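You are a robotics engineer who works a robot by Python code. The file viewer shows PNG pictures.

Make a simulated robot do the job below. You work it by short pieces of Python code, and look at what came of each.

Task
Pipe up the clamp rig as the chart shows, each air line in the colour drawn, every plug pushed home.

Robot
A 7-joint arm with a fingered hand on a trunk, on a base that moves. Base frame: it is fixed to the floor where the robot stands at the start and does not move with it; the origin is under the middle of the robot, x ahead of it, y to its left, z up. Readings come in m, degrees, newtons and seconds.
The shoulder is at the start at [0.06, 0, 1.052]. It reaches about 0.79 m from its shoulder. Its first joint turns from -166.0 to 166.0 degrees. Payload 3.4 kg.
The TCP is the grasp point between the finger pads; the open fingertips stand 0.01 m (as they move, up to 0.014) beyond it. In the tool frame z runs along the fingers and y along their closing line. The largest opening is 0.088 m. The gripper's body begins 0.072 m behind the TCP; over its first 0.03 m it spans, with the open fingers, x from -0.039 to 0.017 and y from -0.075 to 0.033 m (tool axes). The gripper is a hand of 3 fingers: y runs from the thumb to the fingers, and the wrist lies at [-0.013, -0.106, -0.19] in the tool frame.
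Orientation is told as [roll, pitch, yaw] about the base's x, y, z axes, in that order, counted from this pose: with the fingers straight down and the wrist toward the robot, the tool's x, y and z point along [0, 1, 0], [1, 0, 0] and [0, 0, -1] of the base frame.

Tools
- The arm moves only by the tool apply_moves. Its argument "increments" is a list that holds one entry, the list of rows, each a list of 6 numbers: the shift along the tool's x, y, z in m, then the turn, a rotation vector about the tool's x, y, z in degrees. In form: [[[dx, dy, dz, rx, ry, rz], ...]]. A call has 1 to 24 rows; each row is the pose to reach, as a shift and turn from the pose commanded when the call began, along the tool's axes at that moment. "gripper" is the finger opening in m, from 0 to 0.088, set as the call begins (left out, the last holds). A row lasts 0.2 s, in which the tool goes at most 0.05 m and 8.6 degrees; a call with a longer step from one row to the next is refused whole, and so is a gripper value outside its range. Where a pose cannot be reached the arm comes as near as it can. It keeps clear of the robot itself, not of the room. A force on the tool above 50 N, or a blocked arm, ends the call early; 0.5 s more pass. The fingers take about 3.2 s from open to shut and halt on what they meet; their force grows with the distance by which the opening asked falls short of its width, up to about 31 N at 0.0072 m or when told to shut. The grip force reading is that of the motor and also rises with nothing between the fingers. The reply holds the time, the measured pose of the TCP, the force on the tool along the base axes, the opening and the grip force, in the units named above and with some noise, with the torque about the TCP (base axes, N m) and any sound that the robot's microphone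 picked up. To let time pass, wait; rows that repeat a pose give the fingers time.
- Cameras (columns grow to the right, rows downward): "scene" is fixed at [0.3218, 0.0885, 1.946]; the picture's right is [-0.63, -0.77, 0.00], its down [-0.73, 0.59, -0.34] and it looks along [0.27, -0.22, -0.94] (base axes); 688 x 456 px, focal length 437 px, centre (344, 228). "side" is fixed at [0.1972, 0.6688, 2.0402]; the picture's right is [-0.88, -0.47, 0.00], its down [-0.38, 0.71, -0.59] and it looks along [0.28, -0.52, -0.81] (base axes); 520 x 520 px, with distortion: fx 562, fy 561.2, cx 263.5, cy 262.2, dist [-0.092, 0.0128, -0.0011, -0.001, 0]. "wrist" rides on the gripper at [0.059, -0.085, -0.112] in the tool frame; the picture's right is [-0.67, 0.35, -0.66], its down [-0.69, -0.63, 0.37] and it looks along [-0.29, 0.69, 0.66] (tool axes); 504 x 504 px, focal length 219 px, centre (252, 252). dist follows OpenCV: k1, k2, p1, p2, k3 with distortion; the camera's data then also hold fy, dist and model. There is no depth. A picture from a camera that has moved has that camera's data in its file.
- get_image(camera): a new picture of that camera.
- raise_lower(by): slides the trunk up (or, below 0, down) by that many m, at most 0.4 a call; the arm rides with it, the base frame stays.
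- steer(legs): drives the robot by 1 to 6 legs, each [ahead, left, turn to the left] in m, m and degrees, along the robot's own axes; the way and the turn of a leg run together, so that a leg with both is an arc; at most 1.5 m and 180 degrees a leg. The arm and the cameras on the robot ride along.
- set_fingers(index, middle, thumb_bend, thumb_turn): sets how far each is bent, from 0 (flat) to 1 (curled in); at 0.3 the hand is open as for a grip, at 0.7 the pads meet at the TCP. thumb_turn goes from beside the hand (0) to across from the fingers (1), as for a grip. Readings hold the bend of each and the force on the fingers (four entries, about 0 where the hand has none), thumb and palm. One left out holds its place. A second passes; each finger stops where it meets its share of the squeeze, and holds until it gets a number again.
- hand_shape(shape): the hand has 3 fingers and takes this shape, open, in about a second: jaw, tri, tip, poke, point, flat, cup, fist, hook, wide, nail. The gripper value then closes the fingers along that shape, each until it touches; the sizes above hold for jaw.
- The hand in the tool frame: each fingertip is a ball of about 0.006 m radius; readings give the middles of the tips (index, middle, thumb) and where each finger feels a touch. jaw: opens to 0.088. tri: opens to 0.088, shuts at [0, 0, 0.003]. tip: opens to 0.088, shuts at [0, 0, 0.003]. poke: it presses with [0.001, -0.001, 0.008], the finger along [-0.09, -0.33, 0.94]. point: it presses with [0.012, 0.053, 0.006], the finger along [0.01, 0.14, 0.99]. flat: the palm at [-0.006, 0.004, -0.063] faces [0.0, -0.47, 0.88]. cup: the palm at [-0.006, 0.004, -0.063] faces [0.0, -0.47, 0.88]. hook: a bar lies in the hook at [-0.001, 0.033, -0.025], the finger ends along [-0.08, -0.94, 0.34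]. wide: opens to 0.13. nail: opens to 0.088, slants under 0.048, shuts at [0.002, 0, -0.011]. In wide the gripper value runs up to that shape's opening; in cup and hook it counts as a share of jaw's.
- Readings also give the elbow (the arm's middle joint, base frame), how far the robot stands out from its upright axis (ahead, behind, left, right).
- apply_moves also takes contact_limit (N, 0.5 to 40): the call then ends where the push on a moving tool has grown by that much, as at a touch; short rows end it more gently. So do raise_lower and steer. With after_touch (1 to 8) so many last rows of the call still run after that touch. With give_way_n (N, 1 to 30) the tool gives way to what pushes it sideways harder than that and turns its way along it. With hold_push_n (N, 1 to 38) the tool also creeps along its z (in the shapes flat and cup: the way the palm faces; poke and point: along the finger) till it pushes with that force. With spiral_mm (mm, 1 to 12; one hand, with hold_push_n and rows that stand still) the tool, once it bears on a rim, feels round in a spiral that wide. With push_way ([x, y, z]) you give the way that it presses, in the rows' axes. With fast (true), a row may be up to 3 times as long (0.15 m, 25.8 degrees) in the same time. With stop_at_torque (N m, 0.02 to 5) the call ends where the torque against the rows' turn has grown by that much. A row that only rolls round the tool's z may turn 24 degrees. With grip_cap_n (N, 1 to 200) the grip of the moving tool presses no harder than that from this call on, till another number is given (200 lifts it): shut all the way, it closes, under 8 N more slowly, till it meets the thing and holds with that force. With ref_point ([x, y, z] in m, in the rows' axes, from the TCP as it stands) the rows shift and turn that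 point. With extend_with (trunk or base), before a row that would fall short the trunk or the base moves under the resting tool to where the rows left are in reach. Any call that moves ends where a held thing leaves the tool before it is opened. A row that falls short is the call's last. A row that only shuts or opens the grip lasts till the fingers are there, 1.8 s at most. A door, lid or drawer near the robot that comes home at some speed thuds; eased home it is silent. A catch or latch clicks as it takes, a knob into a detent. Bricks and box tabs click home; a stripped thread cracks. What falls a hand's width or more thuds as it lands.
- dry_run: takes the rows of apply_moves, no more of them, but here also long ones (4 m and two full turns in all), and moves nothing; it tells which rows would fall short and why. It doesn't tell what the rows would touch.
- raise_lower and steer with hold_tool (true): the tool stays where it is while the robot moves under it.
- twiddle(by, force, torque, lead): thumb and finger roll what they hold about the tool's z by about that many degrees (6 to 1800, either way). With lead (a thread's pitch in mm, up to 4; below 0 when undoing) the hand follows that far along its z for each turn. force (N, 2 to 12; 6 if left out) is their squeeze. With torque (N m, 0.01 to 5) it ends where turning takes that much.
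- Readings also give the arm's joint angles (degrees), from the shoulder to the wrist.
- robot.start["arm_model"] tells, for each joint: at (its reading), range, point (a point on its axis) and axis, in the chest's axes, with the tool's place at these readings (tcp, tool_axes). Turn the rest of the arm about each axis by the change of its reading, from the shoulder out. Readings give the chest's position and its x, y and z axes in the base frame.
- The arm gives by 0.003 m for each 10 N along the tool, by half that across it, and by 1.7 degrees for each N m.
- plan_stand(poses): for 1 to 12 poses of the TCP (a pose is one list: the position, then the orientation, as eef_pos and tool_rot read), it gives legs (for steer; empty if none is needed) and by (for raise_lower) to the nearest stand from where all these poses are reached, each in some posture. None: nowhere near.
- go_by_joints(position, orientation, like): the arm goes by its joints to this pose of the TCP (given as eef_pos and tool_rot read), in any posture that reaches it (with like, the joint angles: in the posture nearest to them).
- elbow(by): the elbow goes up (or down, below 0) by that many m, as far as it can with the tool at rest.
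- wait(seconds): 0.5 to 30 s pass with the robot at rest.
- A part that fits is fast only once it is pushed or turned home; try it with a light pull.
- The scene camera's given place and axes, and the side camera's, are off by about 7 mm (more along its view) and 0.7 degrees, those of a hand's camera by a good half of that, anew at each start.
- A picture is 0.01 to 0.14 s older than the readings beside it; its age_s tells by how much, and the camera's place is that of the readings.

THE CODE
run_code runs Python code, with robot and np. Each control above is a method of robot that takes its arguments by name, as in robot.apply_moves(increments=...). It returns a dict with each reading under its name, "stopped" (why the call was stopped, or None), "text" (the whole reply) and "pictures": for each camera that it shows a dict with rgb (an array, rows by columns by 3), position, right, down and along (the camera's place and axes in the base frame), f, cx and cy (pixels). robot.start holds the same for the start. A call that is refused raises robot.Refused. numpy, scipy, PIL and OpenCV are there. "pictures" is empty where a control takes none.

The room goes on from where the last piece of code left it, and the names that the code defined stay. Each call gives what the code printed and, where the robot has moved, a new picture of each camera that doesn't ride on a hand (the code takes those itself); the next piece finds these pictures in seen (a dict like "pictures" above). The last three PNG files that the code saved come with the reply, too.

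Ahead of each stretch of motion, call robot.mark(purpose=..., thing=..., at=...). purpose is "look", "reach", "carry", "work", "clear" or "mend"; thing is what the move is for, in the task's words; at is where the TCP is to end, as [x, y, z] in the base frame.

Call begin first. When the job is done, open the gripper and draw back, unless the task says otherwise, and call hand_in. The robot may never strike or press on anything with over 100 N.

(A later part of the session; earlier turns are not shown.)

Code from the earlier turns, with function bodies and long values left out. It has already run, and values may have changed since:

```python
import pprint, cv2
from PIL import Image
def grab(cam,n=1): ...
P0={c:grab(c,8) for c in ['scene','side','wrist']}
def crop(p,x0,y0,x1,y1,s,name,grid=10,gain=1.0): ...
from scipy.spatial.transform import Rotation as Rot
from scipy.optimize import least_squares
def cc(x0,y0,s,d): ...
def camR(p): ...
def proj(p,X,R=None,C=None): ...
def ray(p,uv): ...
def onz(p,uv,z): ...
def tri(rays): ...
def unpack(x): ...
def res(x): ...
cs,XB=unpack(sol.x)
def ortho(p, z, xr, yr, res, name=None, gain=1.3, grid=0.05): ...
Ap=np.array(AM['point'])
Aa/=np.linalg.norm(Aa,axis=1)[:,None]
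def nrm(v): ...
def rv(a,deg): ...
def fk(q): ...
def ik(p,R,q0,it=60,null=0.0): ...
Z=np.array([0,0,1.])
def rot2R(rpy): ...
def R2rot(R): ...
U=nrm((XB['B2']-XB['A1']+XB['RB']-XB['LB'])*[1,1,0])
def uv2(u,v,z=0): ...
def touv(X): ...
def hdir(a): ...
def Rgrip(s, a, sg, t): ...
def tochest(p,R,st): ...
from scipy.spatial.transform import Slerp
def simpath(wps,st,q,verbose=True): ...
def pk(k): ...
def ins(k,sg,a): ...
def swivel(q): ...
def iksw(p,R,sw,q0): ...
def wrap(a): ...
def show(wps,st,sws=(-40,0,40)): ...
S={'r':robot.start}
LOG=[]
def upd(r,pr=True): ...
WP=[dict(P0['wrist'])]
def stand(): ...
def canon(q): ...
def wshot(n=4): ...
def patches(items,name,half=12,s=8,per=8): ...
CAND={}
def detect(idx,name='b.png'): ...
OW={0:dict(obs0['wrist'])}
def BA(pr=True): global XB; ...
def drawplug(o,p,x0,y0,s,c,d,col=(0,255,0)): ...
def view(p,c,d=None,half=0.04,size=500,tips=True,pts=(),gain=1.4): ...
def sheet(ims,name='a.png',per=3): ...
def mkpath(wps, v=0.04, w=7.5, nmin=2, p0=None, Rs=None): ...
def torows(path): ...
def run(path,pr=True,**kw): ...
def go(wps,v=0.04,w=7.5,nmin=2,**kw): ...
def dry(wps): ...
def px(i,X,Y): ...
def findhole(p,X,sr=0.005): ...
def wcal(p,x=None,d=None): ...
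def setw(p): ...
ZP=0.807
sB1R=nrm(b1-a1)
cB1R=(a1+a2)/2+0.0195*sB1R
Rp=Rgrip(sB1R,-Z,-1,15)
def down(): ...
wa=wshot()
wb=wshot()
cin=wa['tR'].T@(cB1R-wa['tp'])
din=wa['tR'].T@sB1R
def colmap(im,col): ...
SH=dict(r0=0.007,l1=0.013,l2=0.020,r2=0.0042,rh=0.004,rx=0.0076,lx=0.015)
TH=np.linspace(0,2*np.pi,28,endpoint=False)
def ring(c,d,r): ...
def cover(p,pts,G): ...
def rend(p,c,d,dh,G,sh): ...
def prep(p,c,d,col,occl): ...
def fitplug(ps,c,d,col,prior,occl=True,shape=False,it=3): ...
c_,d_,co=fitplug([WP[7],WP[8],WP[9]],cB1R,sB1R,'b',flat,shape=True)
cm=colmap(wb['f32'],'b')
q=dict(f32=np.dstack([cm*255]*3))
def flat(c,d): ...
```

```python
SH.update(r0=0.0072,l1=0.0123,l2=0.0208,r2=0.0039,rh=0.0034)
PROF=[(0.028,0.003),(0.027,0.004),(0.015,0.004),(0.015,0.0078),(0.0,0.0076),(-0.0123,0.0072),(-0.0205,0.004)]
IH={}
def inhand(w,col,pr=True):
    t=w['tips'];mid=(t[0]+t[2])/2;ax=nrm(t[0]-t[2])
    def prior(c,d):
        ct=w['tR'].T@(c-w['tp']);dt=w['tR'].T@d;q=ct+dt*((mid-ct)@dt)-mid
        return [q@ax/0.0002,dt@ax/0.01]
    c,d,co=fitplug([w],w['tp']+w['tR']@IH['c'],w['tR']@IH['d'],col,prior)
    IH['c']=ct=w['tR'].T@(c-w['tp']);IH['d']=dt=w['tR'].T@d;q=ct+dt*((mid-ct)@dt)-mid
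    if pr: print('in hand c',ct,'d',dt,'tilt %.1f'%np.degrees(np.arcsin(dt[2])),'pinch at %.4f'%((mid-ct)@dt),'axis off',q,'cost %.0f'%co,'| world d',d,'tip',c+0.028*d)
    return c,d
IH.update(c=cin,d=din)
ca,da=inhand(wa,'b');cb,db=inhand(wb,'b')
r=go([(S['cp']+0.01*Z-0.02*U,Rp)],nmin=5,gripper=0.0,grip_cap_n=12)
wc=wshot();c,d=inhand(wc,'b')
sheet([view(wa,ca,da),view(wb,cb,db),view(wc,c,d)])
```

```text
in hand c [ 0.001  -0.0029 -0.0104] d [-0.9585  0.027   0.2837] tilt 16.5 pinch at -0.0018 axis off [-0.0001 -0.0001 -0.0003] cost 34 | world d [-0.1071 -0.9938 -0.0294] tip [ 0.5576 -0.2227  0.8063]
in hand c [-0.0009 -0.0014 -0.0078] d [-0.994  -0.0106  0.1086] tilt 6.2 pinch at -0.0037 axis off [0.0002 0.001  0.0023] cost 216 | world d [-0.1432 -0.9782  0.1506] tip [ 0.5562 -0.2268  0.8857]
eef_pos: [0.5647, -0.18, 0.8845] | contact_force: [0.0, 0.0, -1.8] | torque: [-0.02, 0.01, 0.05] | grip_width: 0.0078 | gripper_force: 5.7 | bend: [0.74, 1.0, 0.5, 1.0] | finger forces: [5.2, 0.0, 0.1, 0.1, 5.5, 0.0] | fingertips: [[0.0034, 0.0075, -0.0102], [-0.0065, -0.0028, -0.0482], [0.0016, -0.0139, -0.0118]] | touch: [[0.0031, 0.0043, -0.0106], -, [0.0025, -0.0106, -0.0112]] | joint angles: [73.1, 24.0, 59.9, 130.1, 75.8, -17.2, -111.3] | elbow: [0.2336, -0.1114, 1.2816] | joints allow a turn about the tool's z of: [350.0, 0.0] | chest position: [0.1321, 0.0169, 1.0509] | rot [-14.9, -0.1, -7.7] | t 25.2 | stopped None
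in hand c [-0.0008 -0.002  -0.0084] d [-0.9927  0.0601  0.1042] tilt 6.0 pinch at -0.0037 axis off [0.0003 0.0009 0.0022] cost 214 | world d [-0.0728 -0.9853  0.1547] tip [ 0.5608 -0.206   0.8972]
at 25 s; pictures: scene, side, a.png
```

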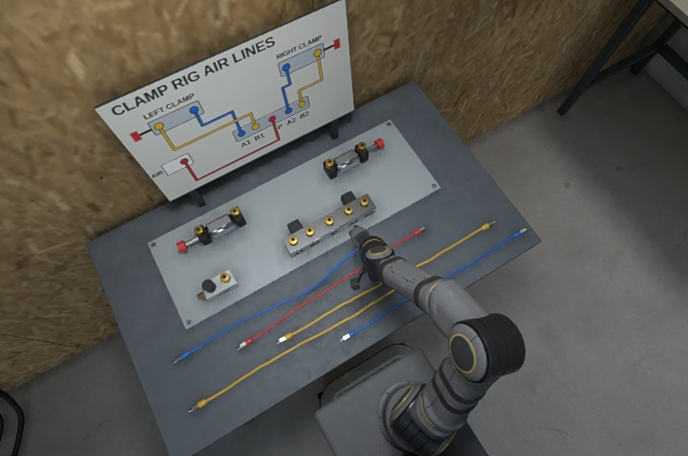

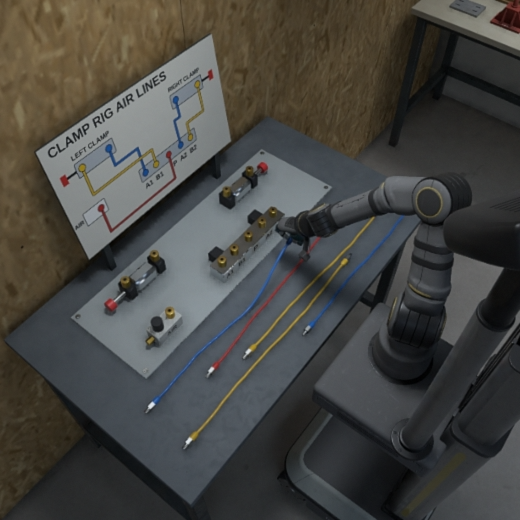

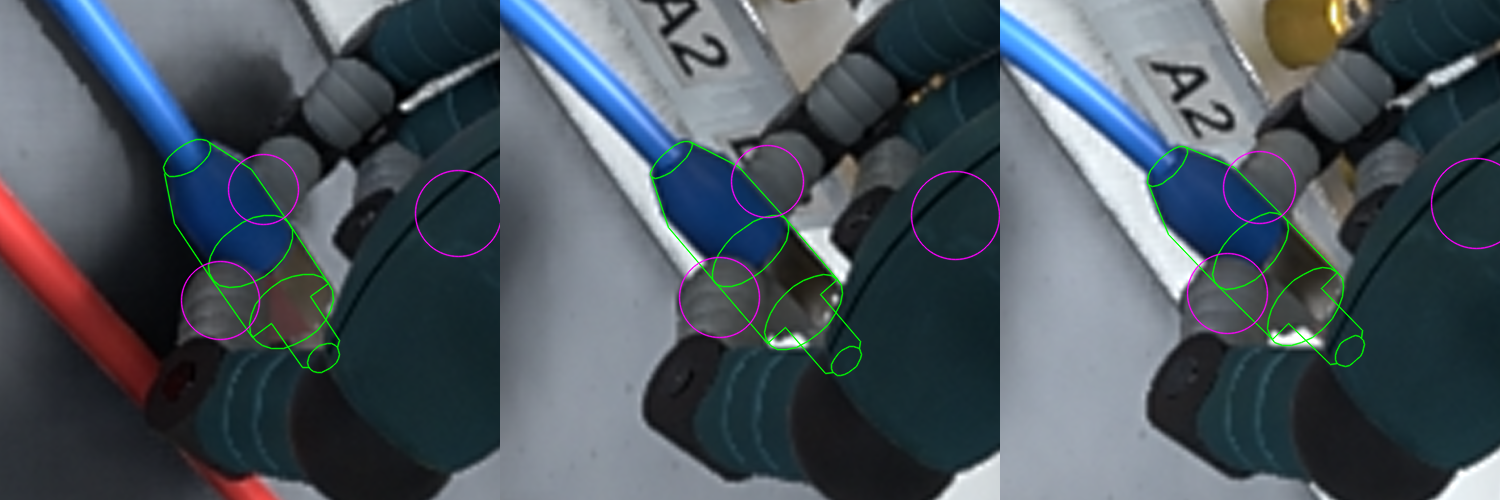

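```python
def cover(p,pts,G,dil=0):
    uv=proj(p,pts);h=uv[cv2.convexHull(uv.astype(np.float32),returnPoints=False)[:,0]]
    e=np.roll(h,-1,0)-h;n=np.stack([e[:,1],-e[:,0]],1);n/=np.linalg.norm(n,axis=1)[:,None]+1e-12
    if ((h.mean(0)-h)*n).sum()>0: n=-n
    sd=(G@n.T-(h*n).sum(1)).max(1)-dil
    return 1/(1+np.exp(np.clip(sd/0.33,-30,30)))
def rend(p,c,d,dh,G,sh,dil=0):
    e=c-d*sh['l2']
    sl=cover(p,np.vstack([ring(c,d,sh['r0']),ring(c-d*sh['l1'],d,sh['r0']),ring(e,d,sh['r2'])]),G,dil)
    ho=cover(p,np.vstack([ring(e,dh,sh['rh']),ring(e-dh*0.04,dh,sh['rh'])]),G,dil)
    m=np.maximum(sl,ho)
    if d@(p['C']-c)>0: m=m*(1-cover(p,np.vstack([ring(c,d,sh['rx']),ring(c+d*sh['lx'],d,sh['rx'])]),G,-dil))
    return m
def fitplug(ps,c,d,col,prior,occl=True,it=3):
    d=nrm(d);dh=d.copy()
    for _ in range(it):
        D=[prep(p,c,d,col,occl) for p in ps];a=nrm(np.cross(d,[0.31,0.52,0.8]));b=np.cross(d,a)
        def un(x): return c+x[:3]*0.001,nrm(d+0.03*(a*x[3]+b*x[4])),nrm(dh+0.03*(a*x[5]+b*x[6]))
        def f(x):
            c_,d_,h_=un(x)
            return np.concatenate([(rend(p,c_,d_,h_,G,SH,dl)-v)/0.5 for p,(G,v),dl in zip(ps,D,x[7:])]+[np.array(prior(c_,d_),float),(h_-d_)/0.15,x[7:]/0.3])
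        s=least_squares(f,np.zeros(7+len(ps)),jac=lambda x:np.stack([(f(x+0.03*e)-f(x-0.03*e))/0.06 for e in np.eye(len(x))],1),max_nfev=12)
        c,d,dh=un(s.x)
    return c,d,s.cost
inhand(wb,'b');inhand(wc,'b')
def Rins(yaw):
    # hand orientation that puts the held plug straight down, fingers heading yaw
    d=IH['d'];a=nrm(Z-d*(d@Z));h=hdir(yaw)
    return np.array([-Z,h,np.cross(-Z,h)]).T@np.array([d,a,np.cross(d,a)])
def pins(k,R,hgt): return XB[k]+hgt*Z-R@(IH['c']+0.028*IH['d'])
Ri=Rins(30);pi_=pins('A1',Ri,0.025);print(pi_,R2rot(Ri),'wrist',pi_+Ri@[-0.013,-0.106,-0.19])
Rm=Slerp([0,1],Rot.from_matrix([S['cR'],Ri]))(0.55).as_matrix();pm=S['cp']+(pi_-S['cp'])*0.45+0.015*Z
dry([(pm,Rm),(pi_,Ri)])
r=go([(pm,Rm)],gripper=0.0,grip_cap_n=16)
wc=wshot();c,d=inhand(wc,'b')
sheet([view(wc,c,d,size=700),cv2.resize(wc['rgb'],(700,700))])
```

```text
in hand c [ 0.0001 -0.0024 -0.0101] d [-0.9972  0.0123  0.0743] tilt 4.3 pinch at -0.0024 axis off [ 0.     -0.      0.0003] cost 31 | world d [-0.1198 -0.9755  0.1846] tip [ 0.5561 -0.225   0.8886]
in hand c [ 0.0003 -0.003  -0.0108] d [-0.9956  0.0784  0.0517] tilt 3.0 pinch at -0.0022 axis off [0.     0.     0.0001] cost 24 | world d [-0.0533 -0.9771  0.2062] tip [ 0.5606 -0.2039  0.9007]
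[ 0.71   -0.0487  0.9189] [ 87.0296   4.4982 -69.8345] wrist [ 0.4947 -0.0149  0.9241]
18 rows: every row is in reach
fingertips at the last pose, as now bent (base frame): [[0.703, -0.061, 0.92], [0.662, -0.064, 0.913], [0.694, -0.041, 0.92]]
eef_pos: [0.6297, -0.1207, 0.9146] | contact_force: [-0.4, 0.2, 0.7] | torque: [-0.04, 0.0, -0.01] | grip_width: 0.0077 | gripper_force: 7.2 | bend: [0.74, 1.0, 0.5, 1.0] | finger forces: [6.9, 0.0, 0.0, 0.0, 7.1, 0.0] | fingertips: [[0.0045, 0.0083, -0.0107], [-0.0072, -0.0019, -0.049], [0.002, -0.0138, -0.0112]] | touch: [[0.0028, 0.0051, -0.0113], -, [0.0027, -0.0089, -0.011]] | joint angles: [94.4, 79.3, 81.1, 135.2, 27.6, -36.8, -56.0] | elbow: [0.1654, -0.2509, 1.0942] | joints allow a turn about the tool's z of: [340.0, -220.0] | chest position: [0.1319, 0.0165, 1.0507] | rot [42.1, -12.5, -43.5] | t 27.9 | stopped None
in hand c [ 0.0008 -0.0025 -0.011 ] d [-0.9846  0.1177 -0.1295] tilt -7.4 pinch at -0.0025 axis off [-0.     -0.0001  0.0003] cost 42 | world d [-0.3908 -0.756  -0.5251] tip [ 0.6109 -0.1438  0.9078]
at 28 s; pictures: scene, side, a.png
```

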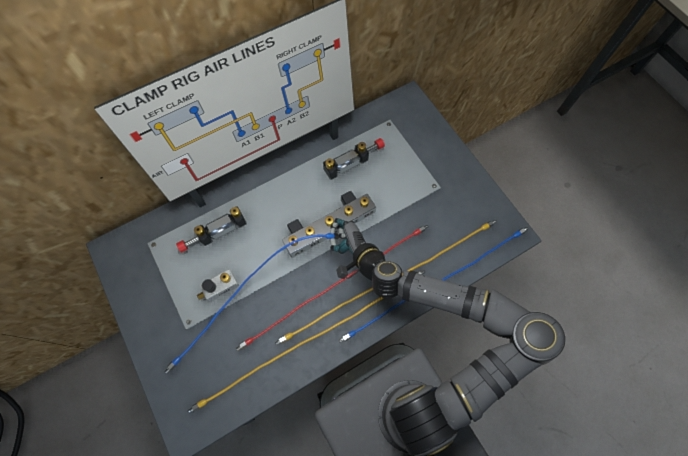

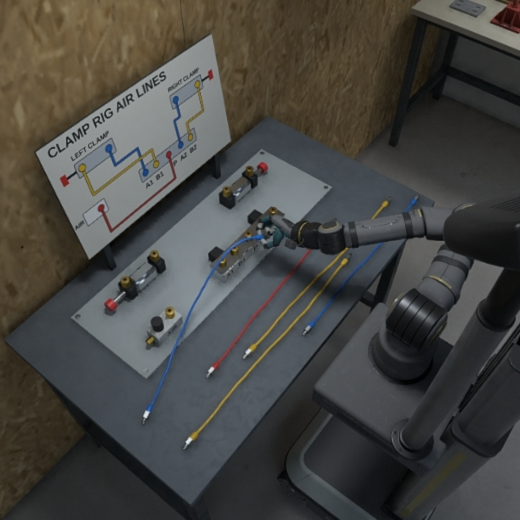

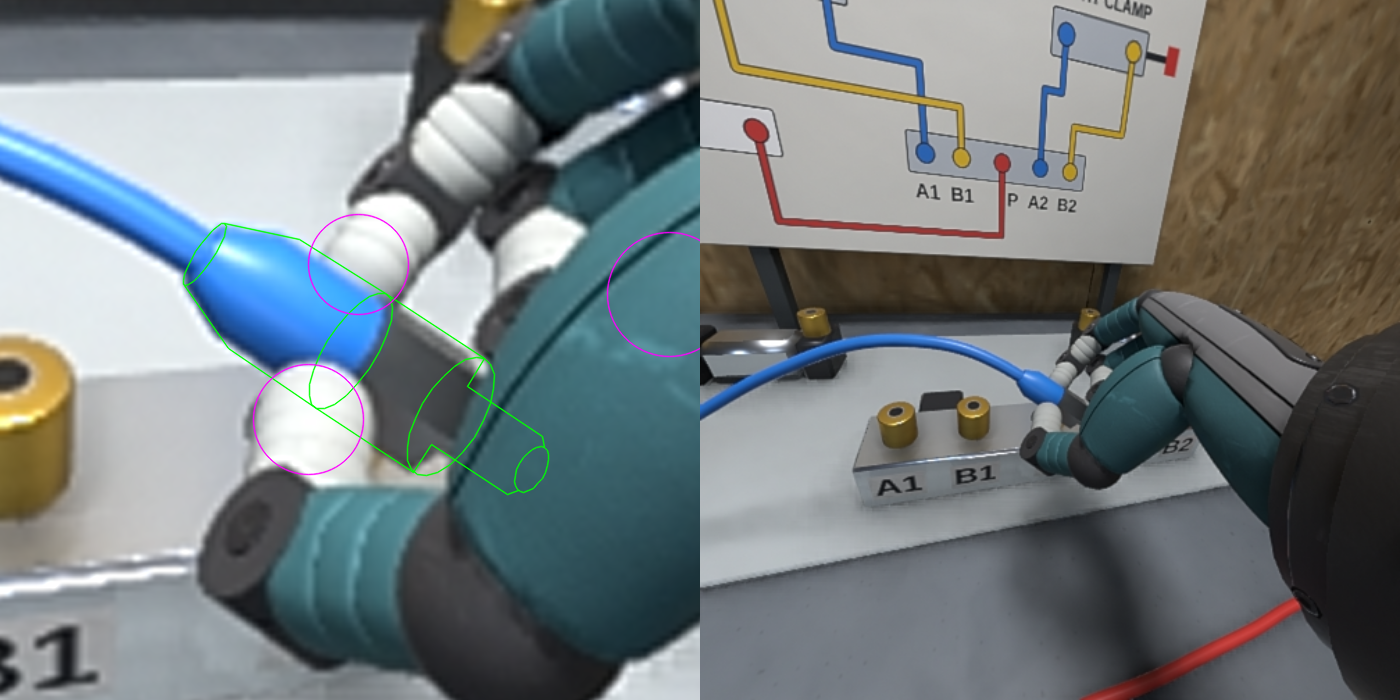

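```python
def predict(path,q=None,st=None,every=None):
    q=np.array(S['r']['joint angles']) if q is None else np.array(q);st=stand() if st is None else st
    for i,(p,R) in enumerate(path):
        q,e=ik(*tochest(p,R,st),q);pts=fk(q)[2]
        if i==len(path)-1 or (every and i%every==every-1): print(i,'e %.3f'%e,np.round(q),'elbow z %.3f wrist z %.3f sw %.0f'%(pts[3][2]+st[3],pts[5][2]+st[3],swivel(q)))
    return q
L=LOG[-2]
predict(mkpath([(pm,Rm)],p0=np.array(L['eef_pos']),Rs=rot2R(L['tool_rot'])),L['joint angles']);print(S['r']['joint angles'],swivel(S['r']['joint angles']))
for yaw in (30,15,0,-15):
    R_=Rgrip(-Z,hdir(yaw),-1,0);print(yaw);predict(mkpath([(pins('A1',R_,0.025),R_)]),every=4)
```

```text
10 e 0.000 [ 94.  79.  81. 135.  28. -37. -56.] elbow z 1.094 wrist z 1.022 sw -78
[94.4, 79.3, 81.1, 135.2, 27.6, -36.8, -56.0] -77.48168208311938
30
3 e 0.000 [ 89. 107.  77. 134.   0. -47. -40.] elbow z 0.969 wrist z 0.969 sw -104
7 e 0.000 [ 73. 118.  72. 123. -31. -60.  -4.] elbow z 0.920 wrist z 0.910 sw -112
8 e 0.000 [ 71. 118.  72. 122. -32. -62.  -1.] elbow z 0.920 wrist z 0.906 sw -112
15
3 e 0.000 [ 87. 105.  76. 135.  -2. -56. -39.] elbow z 0.975 wrist z 0.971 sw -102
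7 e 0.000 [ 65. 116.  73. 123. -29. -79.  -7.] elbow z 0.926 wrist z 0.916 sw -111
9 e 0.000 [ 58. 117.  74. 118. -31. -85.   0.] elbow z 0.924 wrist z 0.906 sw -110
0
3 e 0.000 [ 87. 102.  77. 137.  -0. -60. -40.] elbow z 0.989 wrist z 0.977 sw -99
7 e 0.000 [ 65. 114.  74. 126. -24. -87. -16.] elbow z 0.936 wrist z 0.930 sw -109
11 e 0.000 [  44.  117.   79.  109.  -29. -104.    1.] elbow z 0.928 wrist z 0.906 sw -109
-15
3 e 0.000 [ 85. 101.  76. 137.  -1. -65. -39.] elbow z 0.993 wrist z 0.978 sw -98
7 e 0.000 [ 60. 113.  75. 124. -23. -97. -18.] elbow z 0.942 wrist z 0.932 sw -107
11 e 0.010 [  34.  118.   85.   99.  -29. -115.   -1.] elbow z 0.926 wrist z 0.909 sw -111
12 e 0.017 [  32.  118.   86.   96.  -29. -115.    0.] elbow z 0.927 wrist z 0.910 sw -111
at 28 s; pictures: none, as the robot has not moved
```

```python
upd(robot.elbow(by=0.15))
R_=Rgrip(-Z,hdir(5),-1,0)
IH0=dict(IH);IH['d']=nrm([-1,0.1,0]);R_=Rins(5);p_=pins('A1',R_,0.028);IH=IH0
pa=mkpath([(p_,R_)]);q=predict(pa,every=4)
if q[1]<110:
    r=run(pa,gripper=0.0,grip_cap_n=200)
    wc=wshot();c,d=inhand(wc,'b')
    def fixed(n=4):
        o=[]
        for cam in ('scene','side'):
            p=grab(cam,n);p['R'],p['C']=P0[cam]['R'],P0[cam]['C'];p['tp'],p['tR'],p['tips']=S['p'].copy(),S['R'].copy(),np.array(S['r']['fingertips']);o.append(p)
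        return o
    F=fixed()
    sheet([view(wc,c,d,size=700),cv2.resize(wc['rgb'],(700,700))]+[view(p,c,d,size=700,half=0.08,pts=[XB['A1']]) for p in F],per=2)
```

```text
eef_pos: [0.6293, -0.1203, 0.9142] | contact_force: [-0.2, -0.6, -1.3] | torque: [0.0, 0.01, -0.01] | grip_width: 0.0077 | gripper_force: 7.2 | bend: [0.74, 1.0, 0.5, 1.0] | finger forces: [6.9, 0.0, 0.1, 0.0, 7.1, 0.0] | fingertips: [[0.0045, 0.0083, -0.0107], [-0.0072, -0.0019, -0.049], [0.002, -0.0138, -0.0112]] | touch: [[0.0036, 0.0055, -0.0111], -, [0.0017, -0.009, -0.011]] | joint angles: [81.2, 41.3, 64.4, 135.3, -6.4, -29.4, 8.7] | elbow: [0.2198, -0.1776, 1.2367] | chest position: [0.1321, 0.0168, 1.0508] | rot [42.1, -12.6, -43.5] | t 29.5 | stopped None
3 e 0.000 [ 70.  54.  62. 137.   0. -56.  13.] elbow z 1.192 wrist z 0.982 sw -47
7 e 0.000 [ 54.  74.  61. 128.   2. -88.  22.] elbow z 1.108 wrist z 0.940 sw -64
11 e 0.000 [  40.   87.   65.  115.    2. -104.   31.] elbow z 1.052 wrist z 0.920 sw -75
eef_pos: [0.709, -0.0532, 0.9194] | contact_force: [0.3, 0.1, 0.4] | torque: [-0.02, -0.02, -0.03] | grip_width: 0.0061 | gripper_force: 14.6 | bend: [0.74, 1.0, 0.5, 1.0] | finger forces: [13.8, 0.0, 0.0, 0.0, 13.6, 0.0] | fingertips: [[0.0029, 0.0086, -0.0096], [-0.0072, -0.0019, -0.049], [0.0029, -0.0133, -0.0122]] | touch: [[0.0034, 0.0045, -0.0111], -, [0.0031, -0.0092, -0.0109]] | joint angles: [40.6, 86.4, 64.2, 114.9, 2.7, -103.8, 31.1] | elbow: [0.3812, -0.174, 1.0534] | joints allow a turn about the tool's z of: [160.0, -360.0] | chest position: [0.1325, 0.0169, 1.0509] | rot [89.9, 5.7, -94.5] | t 33.1 | stopped None
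in hand c [ 0.0012 -0.0025 -0.0099] d [-0.9929  0.0167 -0.1174] tilt -6.7 pinch at -0.0016 axis off [-0.0001 -0.0002  0.0012] cost 40 | world d [-0.1123  0.0911 -0.9895] tip [ 0.6962 -0.0475  0.8931]
at 35 s; pictures: scene, side, a.png
```

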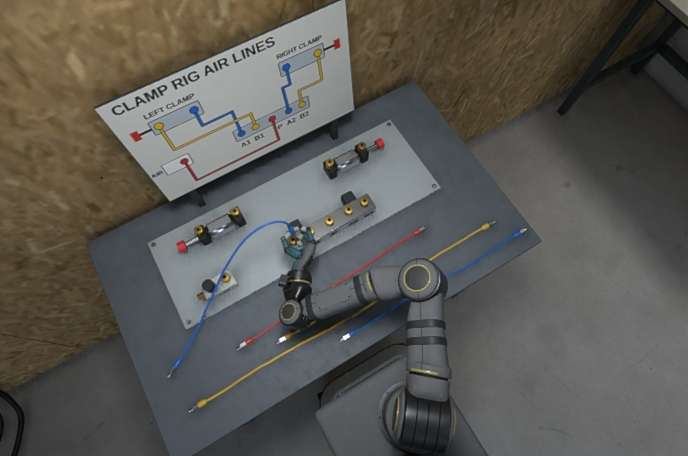

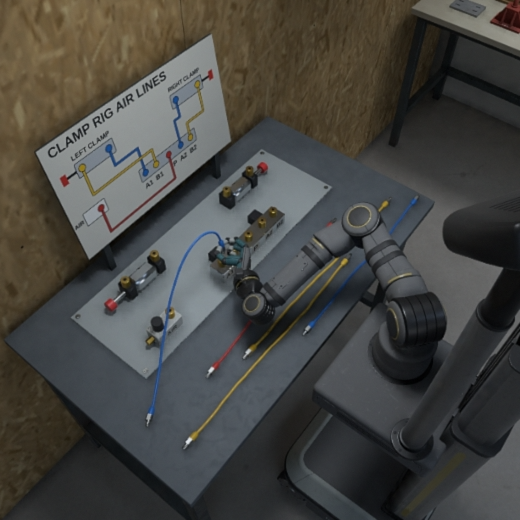

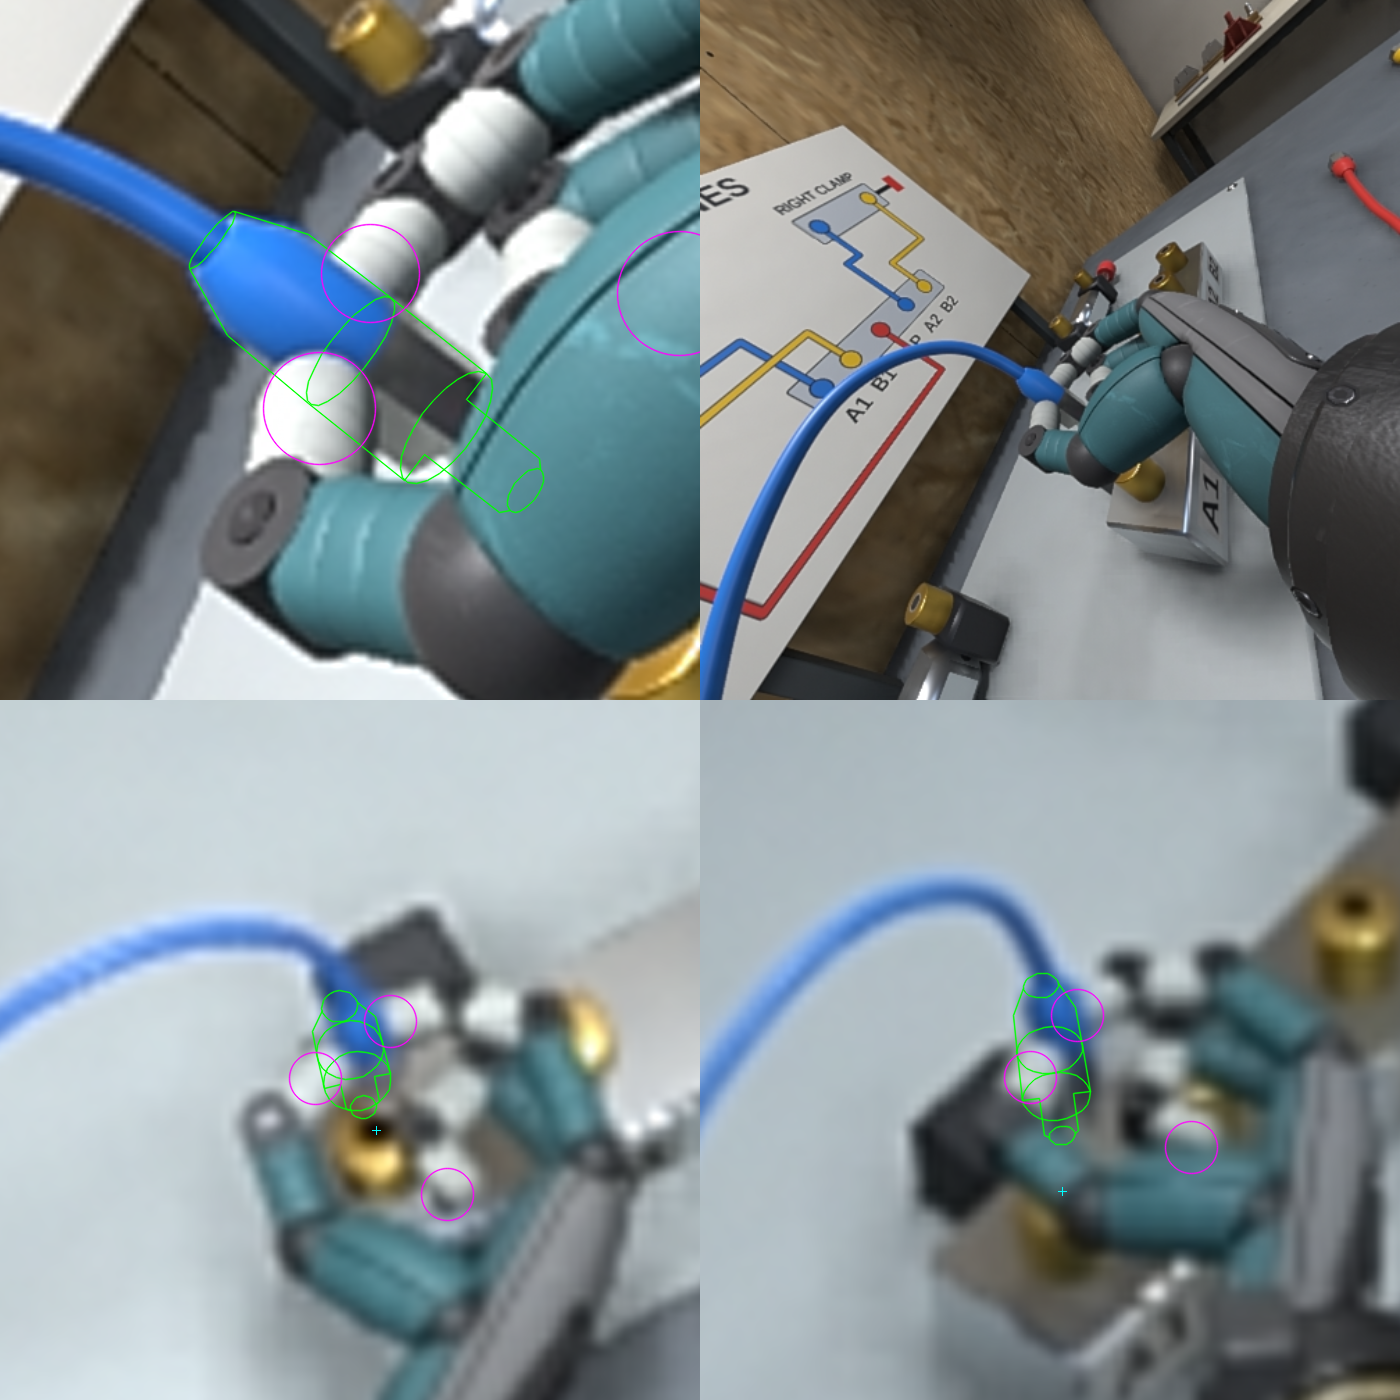

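```python
print(len(WP));detect([11,12,13,14])
```

```text
15
at 35 s; pictures: b.png
```

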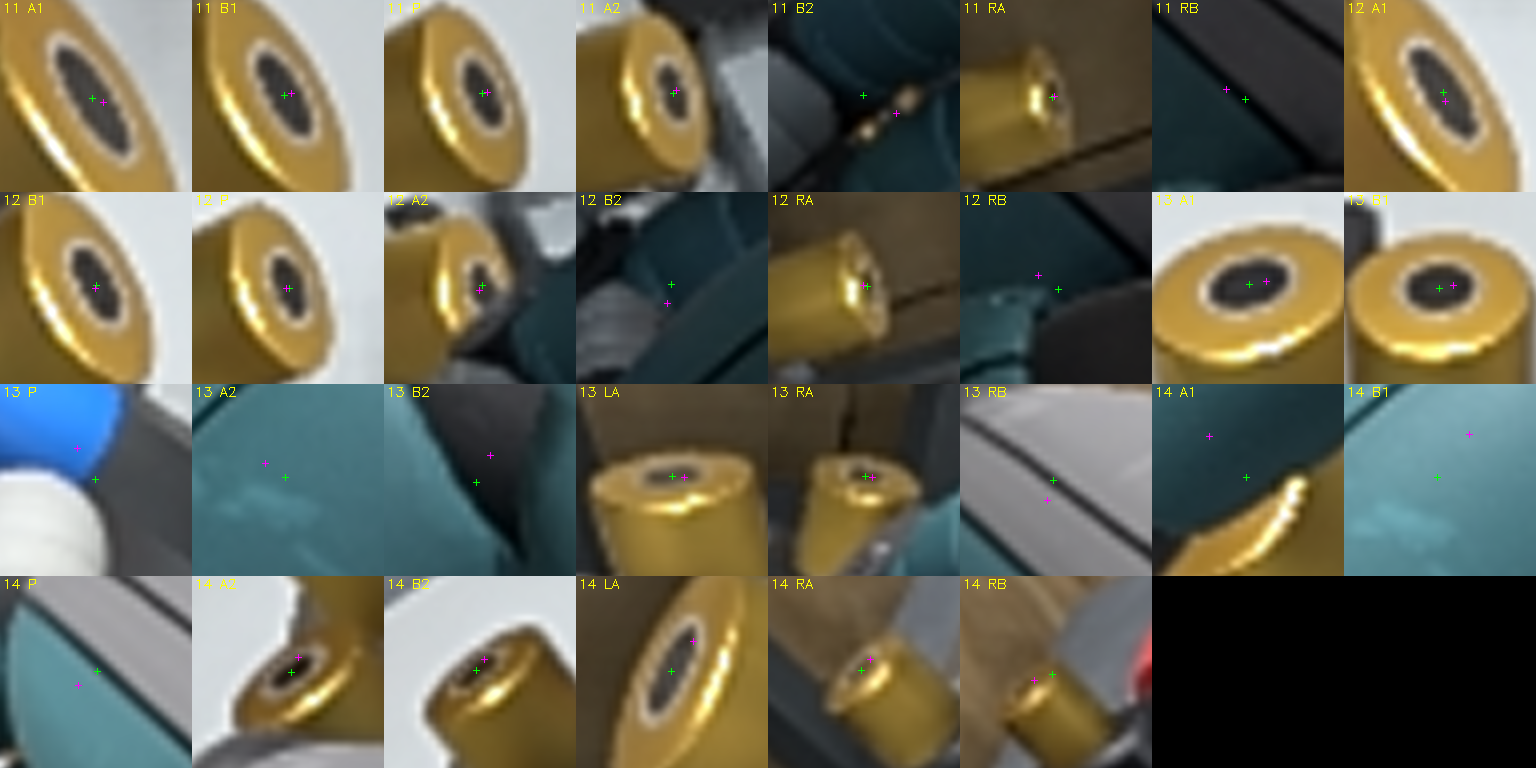

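```python
for i,ks in {11:['A1','B1','P','A2','RA'],12:['A1','B1','P','RA'],13:['A1','B1','LA','RA'],14:['A2','B2','LA','RA']}.items(): OW[i]={k:CAND[i][k] for k in ks}
OW[13].update(cc(0,0,700/504,dict(hBR=(1155-700,264))));OW[14].update(cc(0,0,700/504,dict(hBR=(1030-700,274),sNR=(1232-700,186))))
BA()
for p,cam in zip(F,('scene','side')): p['R'],p['C']=P0[cam]['R'],P0[cam]['C']
inhand(WP[13],'b');c,d=inhand(wc,'b')
sheet([view(p,c,d,size=750,half=0.05,pts=[XB['A1']]) for p in F]+[view(p,c,None,size=750,half=0.05,tips=False) for p in F],per=2)
```

```text
cost 64.10782242815824 dof 181 w [0.6598 0.0678 0.0012] [-0.0015  0.0018 -0.0057] sd [0.0004 0.0004 0.0015] A1 sd [0.0011 0.001  0.0008]
A1 [ 0.6989 -0.0477  0.8679]
B1 [ 0.6907 -0.0971  0.8678]
P [ 0.6809 -0.1563  0.8679]
A2 [ 0.671  -0.2154  0.8679]
B2 [ 0.6628 -0.2646  0.868 ]
AIR [0.7314 0.1472 0.8683]
LA [0.8624 0.0236 0.8728]
LB [0.8801 0.1275 0.8728]
RA [ 0.8139 -0.266   0.8728]
RB [ 0.7966 -0.3703  0.8728]
cNL [0.7027 0.3052 0.8042]
tNR [ 0.2768 -0.5808  0.8007]
in hand c [ 0.0021 -0.0027 -0.0122] d [-0.9843  0.1183 -0.1311] tilt -7.5 pinch at -0.0013 axis off [ 0.0001 -0.0001 -0.0011] cost 50 | world d [-0.3911 -0.7568 -0.5236] tip [ 0.6106 -0.1434  0.9096]
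in hand c [ 0.0023 -0.0024 -0.0109] d [-0.9929  0.0187 -0.1174] tilt -6.7 pinch at -0.0006 axis off [-0.     -0.0001  0.0001] cost 44 | world d [-0.1125  0.089  -0.9897] tip [ 0.6952 -0.0477  0.8942]
at 35 s; pictures: a.png
```

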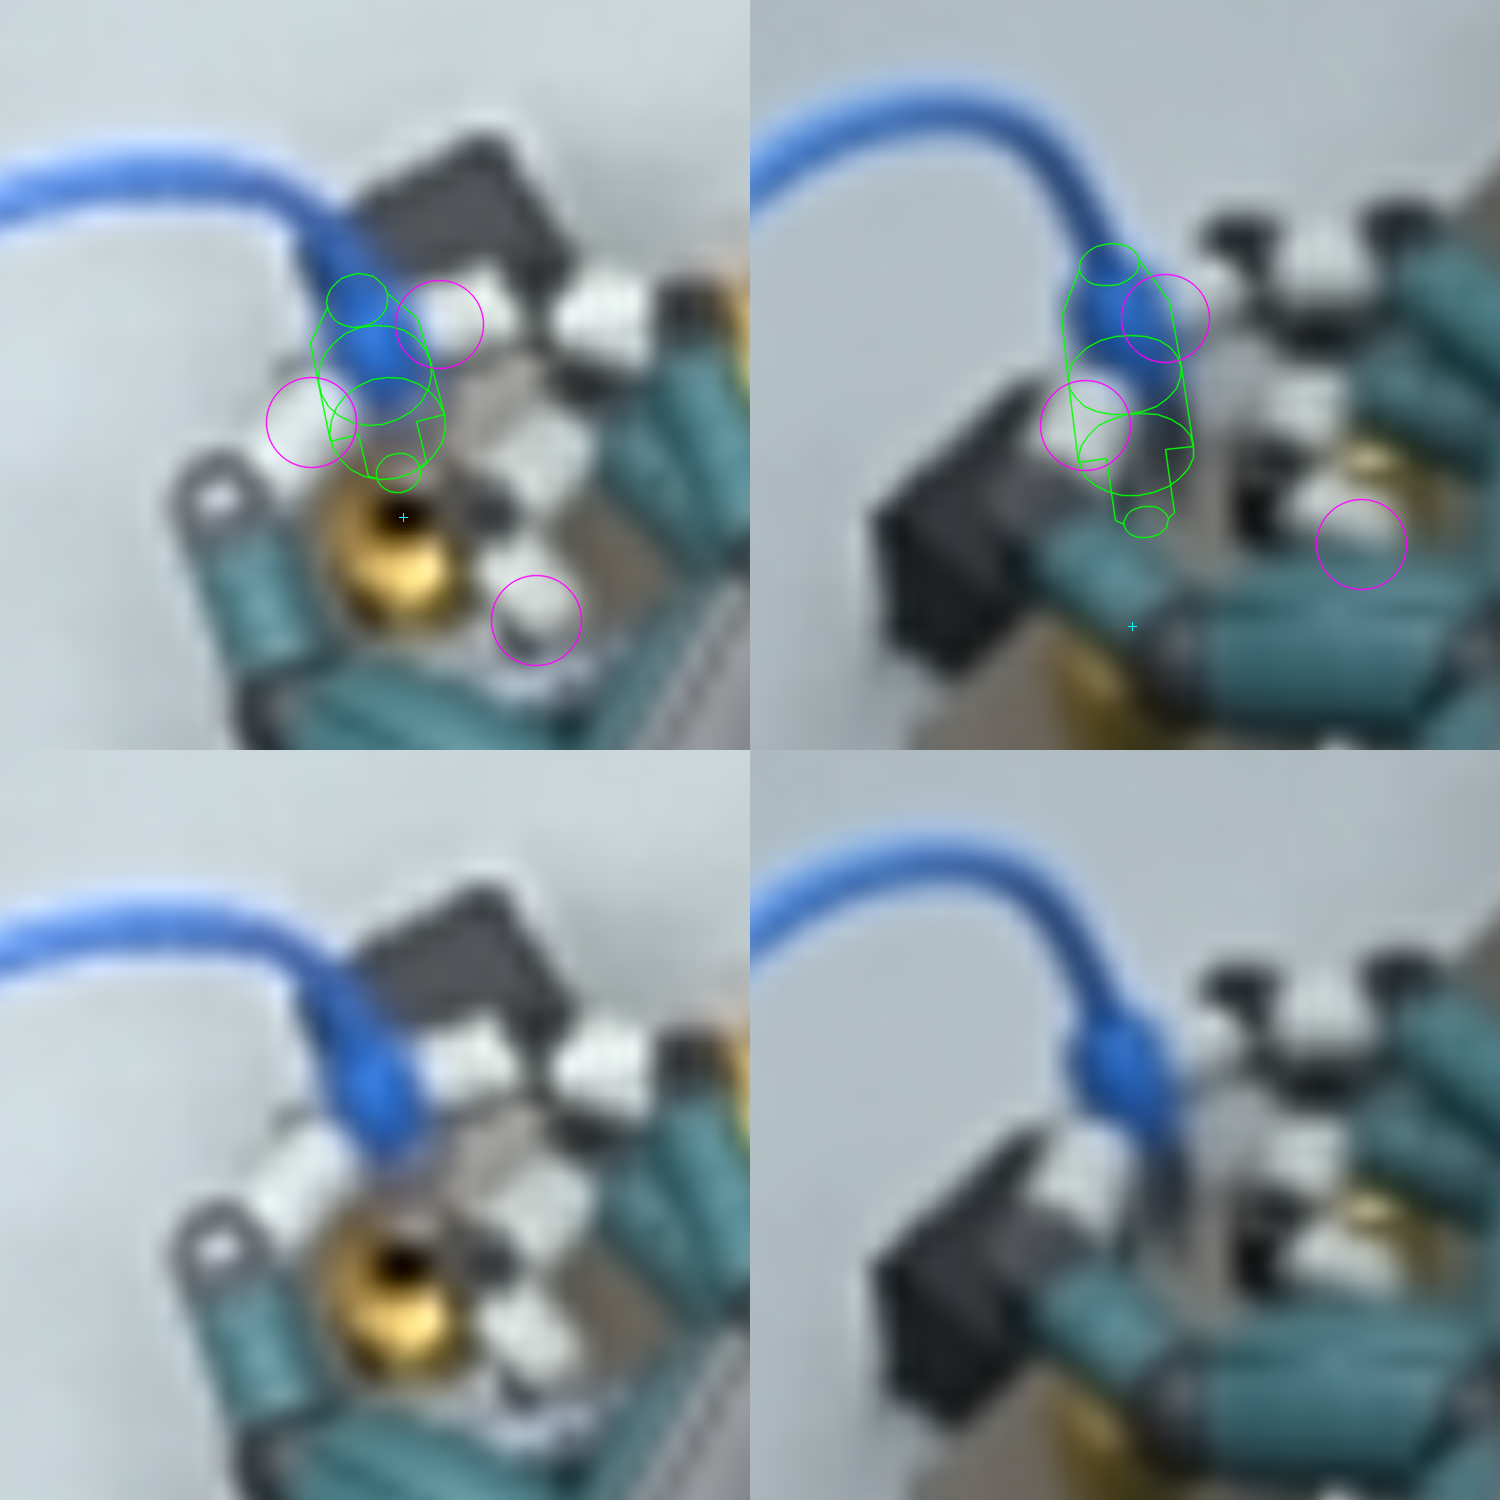

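```python
cap=tri([ray(P0['scene'],[610.6,299]),ray(P0['side'],[504,135.2])]);print('wrist cap',cap-(Ap[5]+[0,0.0008,1.0512]),(cap-(Ap[5]+[0,0.0008,1.0512]))@Aa[5])
def Rins(yaw,d=None):
    d=IH['d'] if d is None else nrm(d);a=nrm(Z-d*(d@Z));h=hdir(yaw)
    return np.array([-Z,h,np.cross(-Z,h)]).T@np.array([d,a,np.cross(d,a)])
def tipw(): return S['p']+S['R']@(IH['c']+0.028*IH['d'])
Ri=Rins(6,[-1,0.055,-0.026]);p_=pins('A1',Ri,0.004)
print('wrist at end',p_-0.017*Z+Ri@[-0.013,-0.106,-0.19])
robot.mark(purpose='work',thing='blue plug into port A1',at=[float(v) for v in p_-0.017*Z])
r=go([(p_+0.01*Z,Ri),(p_,Ri)],v=0.01)
wc=wshot();c,d=inhand(wc,'b');print(tipw()-XB['A1'])
err=(XB['A1']-tipw())*[1,1,0]
r=run([(S['cp']+err-z*Z,Ri) for z in np.arange(1,11)*0.001],contact_limit=2.5)
wc=wshot();c,d=inhand(wc,'b');print(tipw()-XB['A1'])
F=fixed()
sheet([view(wc,c,d)]+[view(p,c,d,half=0.05,tips=False,pts=[XB['A1']]) for p in F])
```

```text
wrist cap [0.021  0.0208 0.0177] 0.0343405630330866
wrist at end [0.5294 0.0664 0.8685]
eef_pos: [0.7112, -0.0538, 0.8965] | contact_force: [0.5, 0.2, -0.1] | torque: [-0.01, 0.0, -0.02] | grip_width: 0.0068 | gripper_force: 13.7 | bend: [0.74, 1.0, 0.5, 1.0] | finger forces: [14.8, 0.1, 0.1, 0.0, 14.8, 0.0] | fingertips: [[0.0031, 0.0067, -0.0101], [-0.0072, -0.0019, -0.049], [0.0016, -0.013, -0.0118]] | touch: [[0.0021, 0.005, -0.0113], -, [0.0016, -0.009, -0.0102]] | joint angles: [38.2, 88.2, 59.2, 111.3, -1.7, -103.8, 33.8] | elbow: [0.3867, -0.1653, 1.0404] | joints allow a turn about the tool's z of: [160.0, -350.0] | chest position: [0.1325, 0.017, 1.0509] | rot [91.4, 3.1, -93.4] | t 36.0 | stopped None
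in hand c [ 0.0022 -0.0031 -0.012 ] d [-0.9907  0.0873 -0.104 ] tilt -6.0 pinch at -0.0002 axis off [ 0.0001  0.     -0.001 ] cost 42 | world d [-0.0816 -0.0287 -0.9963] tip [ 0.6971 -0.0509  0.8707]
[-0.0018 -0.0032  0.0029]
eef_pos: [0.7132, -0.0498, 0.8913] | contact_force: [0.0, -0.8, 0.1] | torque: [-0.06, -0.01, 0.01] | grip_width: 0.0063 | gripper_force: 17.4 | bend: [0.75, 1.0, 0.5, 1.0] | finger forces: [16.9, 0.0, 0.1, 0.1, 16.3, 0.0] | fingertips: [[0.0031, 0.0067, -0.0101], [-0.0072, -0.0019, -0.049], [0.0016, -0.013, -0.0118]] | touch: [[0.0032, 0.0048, -0.0112], -, [0.0016, -0.009, -0.0109]] | joint angles: [37.0, 89.0, 58.8, 110.3, -1.8, -104.1, 34.1] | elbow: [0.3907, -0.1629, 1.0364] | joints allow a turn about the tool's z of: [160.0, -350.0] | chest position: [0.1325, 0.0169, 1.0508] | stopped in row 8: the force on the tool changed by as much as was asked; the commanded pose now lies on the row's line, as far along as the tool got | rot [91.4, 3.1, -93.4] | t 38.2 | stopped stopped in row 8: the force on the tool changed by as much as was asked; the commanded pose now lies on the row's line, as far along as the tool got
in hand c [ 0.0023 -0.0031 -0.0119] d [-0.9937  0.0841 -0.0738] tilt -4.2 pinch at -0.0001 axis off [ 0.0001  0.     -0.001 ] cost 46 | world d [-0.0512 -0.0271 -0.9983] tip [ 0.7    -0.0468  0.8655]
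[ 0.0011  0.0008 -0.0023]
at 38 s; pictures: scene, side, a.png
```

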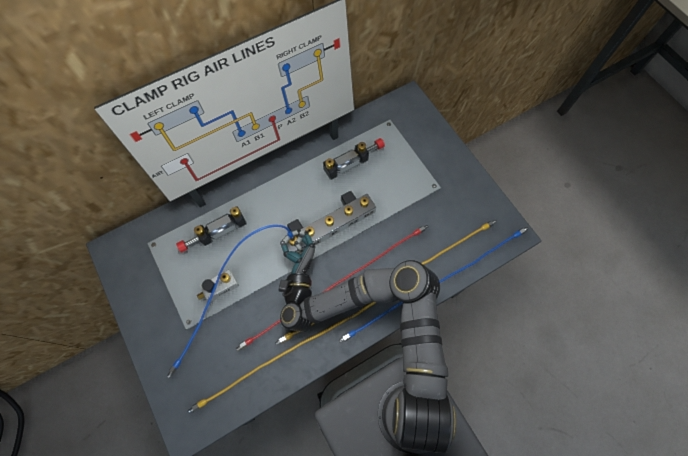

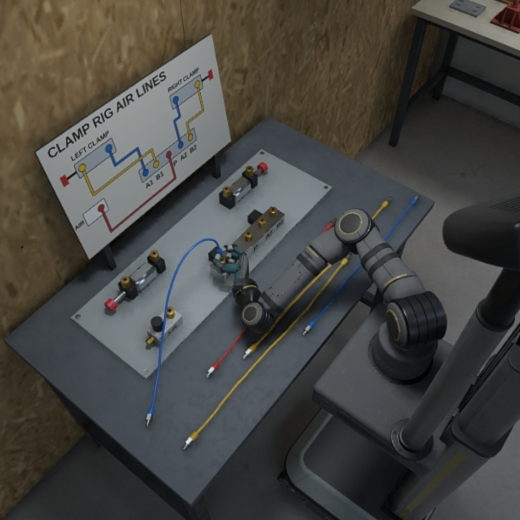

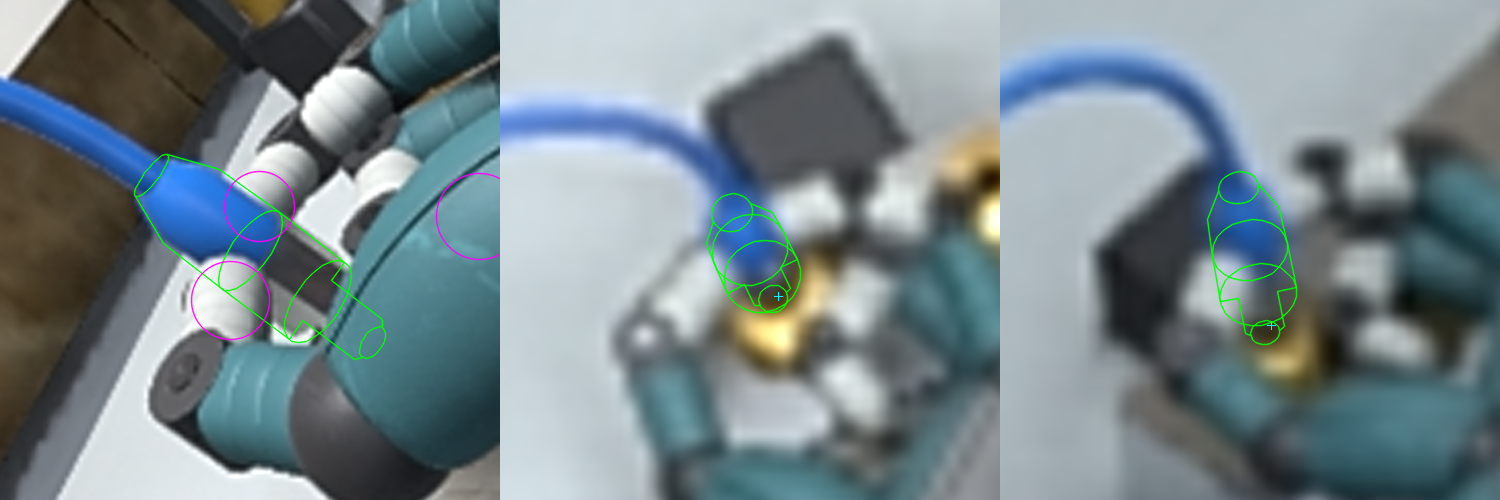

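```python
S['cR']=Ri.copy()
r=run([(S['cp']+np.array([-0.001,-0.0005,0])*min(1,i/4)-0.001*i*Z,Ri) for i in range(1,17)],contact_limit=9)
wc=wshot();c,d=inhand(wc,'b');print(tipw()-XB['A1'])
F=fixed()
sheet([view(wc,c,d)]+[view(p,c,d,half=0.05,tips=False,pts=[XB['A1']]) for p in F])
```

```text
eef_pos: [0.7114, -0.0526, 0.8854] | contact_force: [-0.4, 0.1, 3.2] | torque: [-0.02, 0.02, 0.01] | grip_width: 0.0056 | gripper_force: 31.4 | bend: [0.75, 1.0, 0.5, 1.0] | finger forces: [29.5, 0.0, 0.0, 0.0, 28.9, 0.1] | fingertips: [[0.0029, 0.007, -0.0111], [-0.0069, -0.0022, -0.0495], [0.0028, -0.0123, -0.0122]] | touch: [[0.0035, 0.0054, -0.011], -, [0.0025, -0.0084, -0.0111]] | joint angles: [37.0, 89.4, 57.9, 109.9, -2.2, -104.1, 34.8] | elbow: [0.3904, -0.1634, 1.0337] | joints allow a turn about the tool's z of: [160.0, -350.0] | chest position: [0.1322, 0.0169, 1.0508] | stopped in row 11: the force on the tool changed by as much as was asked; the commanded pose now lies on the row's line, as far along as the tool got | rot [91.4, 3.1, -93.5] | t 40.9 | stopped stopped in row 11: the force on the tool changed by as much as was asked; the commanded pose now lies on the row's line, as far along as the tool got
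in hand c [ 0.0035 -0.0027 -0.0116] d [-0.9998  0.0085 -0.0178] tilt -1.0 pinch at 0.0006 axis off [-0.     -0.0001  0.0001] cost 48 | world d [ 0.0094  0.0451 -0.9989] tip [ 0.7002 -0.0481  0.8608]
[ 0.0013 -0.0004 -0.0071]
at 41 s; pictures: scene, side, a.png
```

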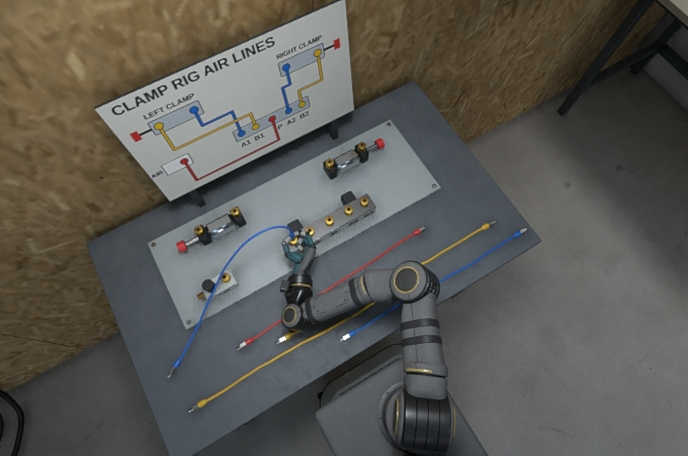

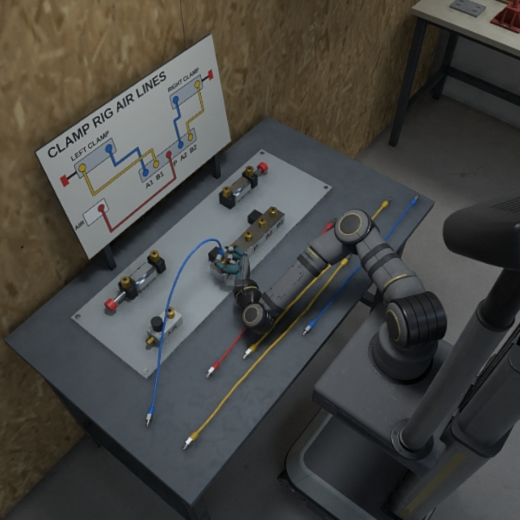

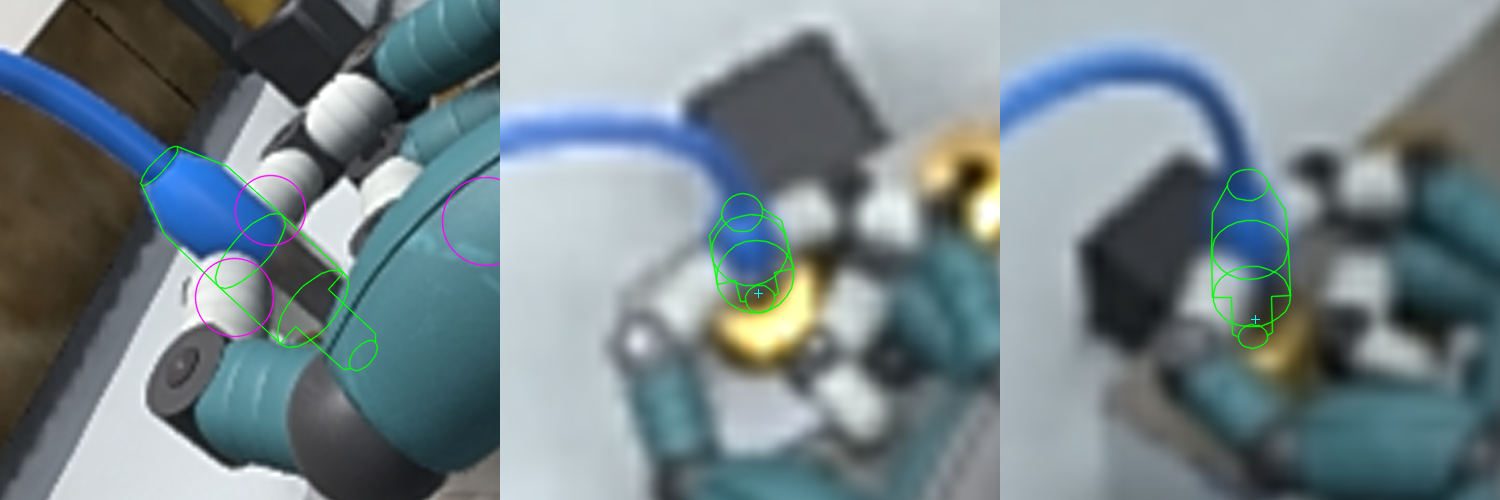

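```python
S['cR']=Ri.copy()
r=run([(S['cp']-0.001*i*Z,Ri) for i in range(1,17)],contact_limit=22)
wc=wshot();c,d=inhand(wc,'b');print(tipw()-XB['A1'])
F=fixed()
sheet([view(wc,c,d)]+[view(p,c,d,half=0.05,tips=False,pts=[XB['A1']]) for p in F])
```

```text
eef_pos: [0.7116, -0.0518, 0.874] | contact_force: [-2.2, -0.6, 18.4] | torque: [0.01, 0.22, -0.02] | grip_width: 0.005 | gripper_force: 30.8 | bend: [0.75, 1.0, 0.5, 1.0] | finger forces: [29.3, 2.2, 0.0, 0.0, 30.7, 0.0] | fingertips: [[0.0029, 0.007, -0.0111], [-0.0076, -0.0014, -0.0501], [0.0057, -0.0116, -0.0116]] | touch: [[0.0023, 0.0057, -0.0115], [-0.0092, 0.0073, -0.0239], [0.0052, -0.0092, -0.0109]] | joint angles: [36.0, 90.9, 56.6, 108.0, -3.1, -104.0, 35.9] | elbow: [0.3927, -0.1589, 1.0268] | joints allow a turn about the tool's z of: [150.0, -340.0] | chest position: [0.1303, 0.0161, 1.0511] | heard: snap | rot [91.7, 3.1, -93.5] | t 44.7 | stopped None
in hand c [ 0.0071 -0.002  -0.0102] d [-0.985  -0.1251 -0.119 ] tilt -6.8 pinch at 0.0030 axis off [-0.0001 -0.0001  0.0008] cost 62 | world d [-0.0787  0.1835 -0.9799] tip [ 0.6991 -0.0444  0.8535]
[ 0.0003  0.0033 -0.0143]
at 45 s; pictures: scene, side, a.png
```

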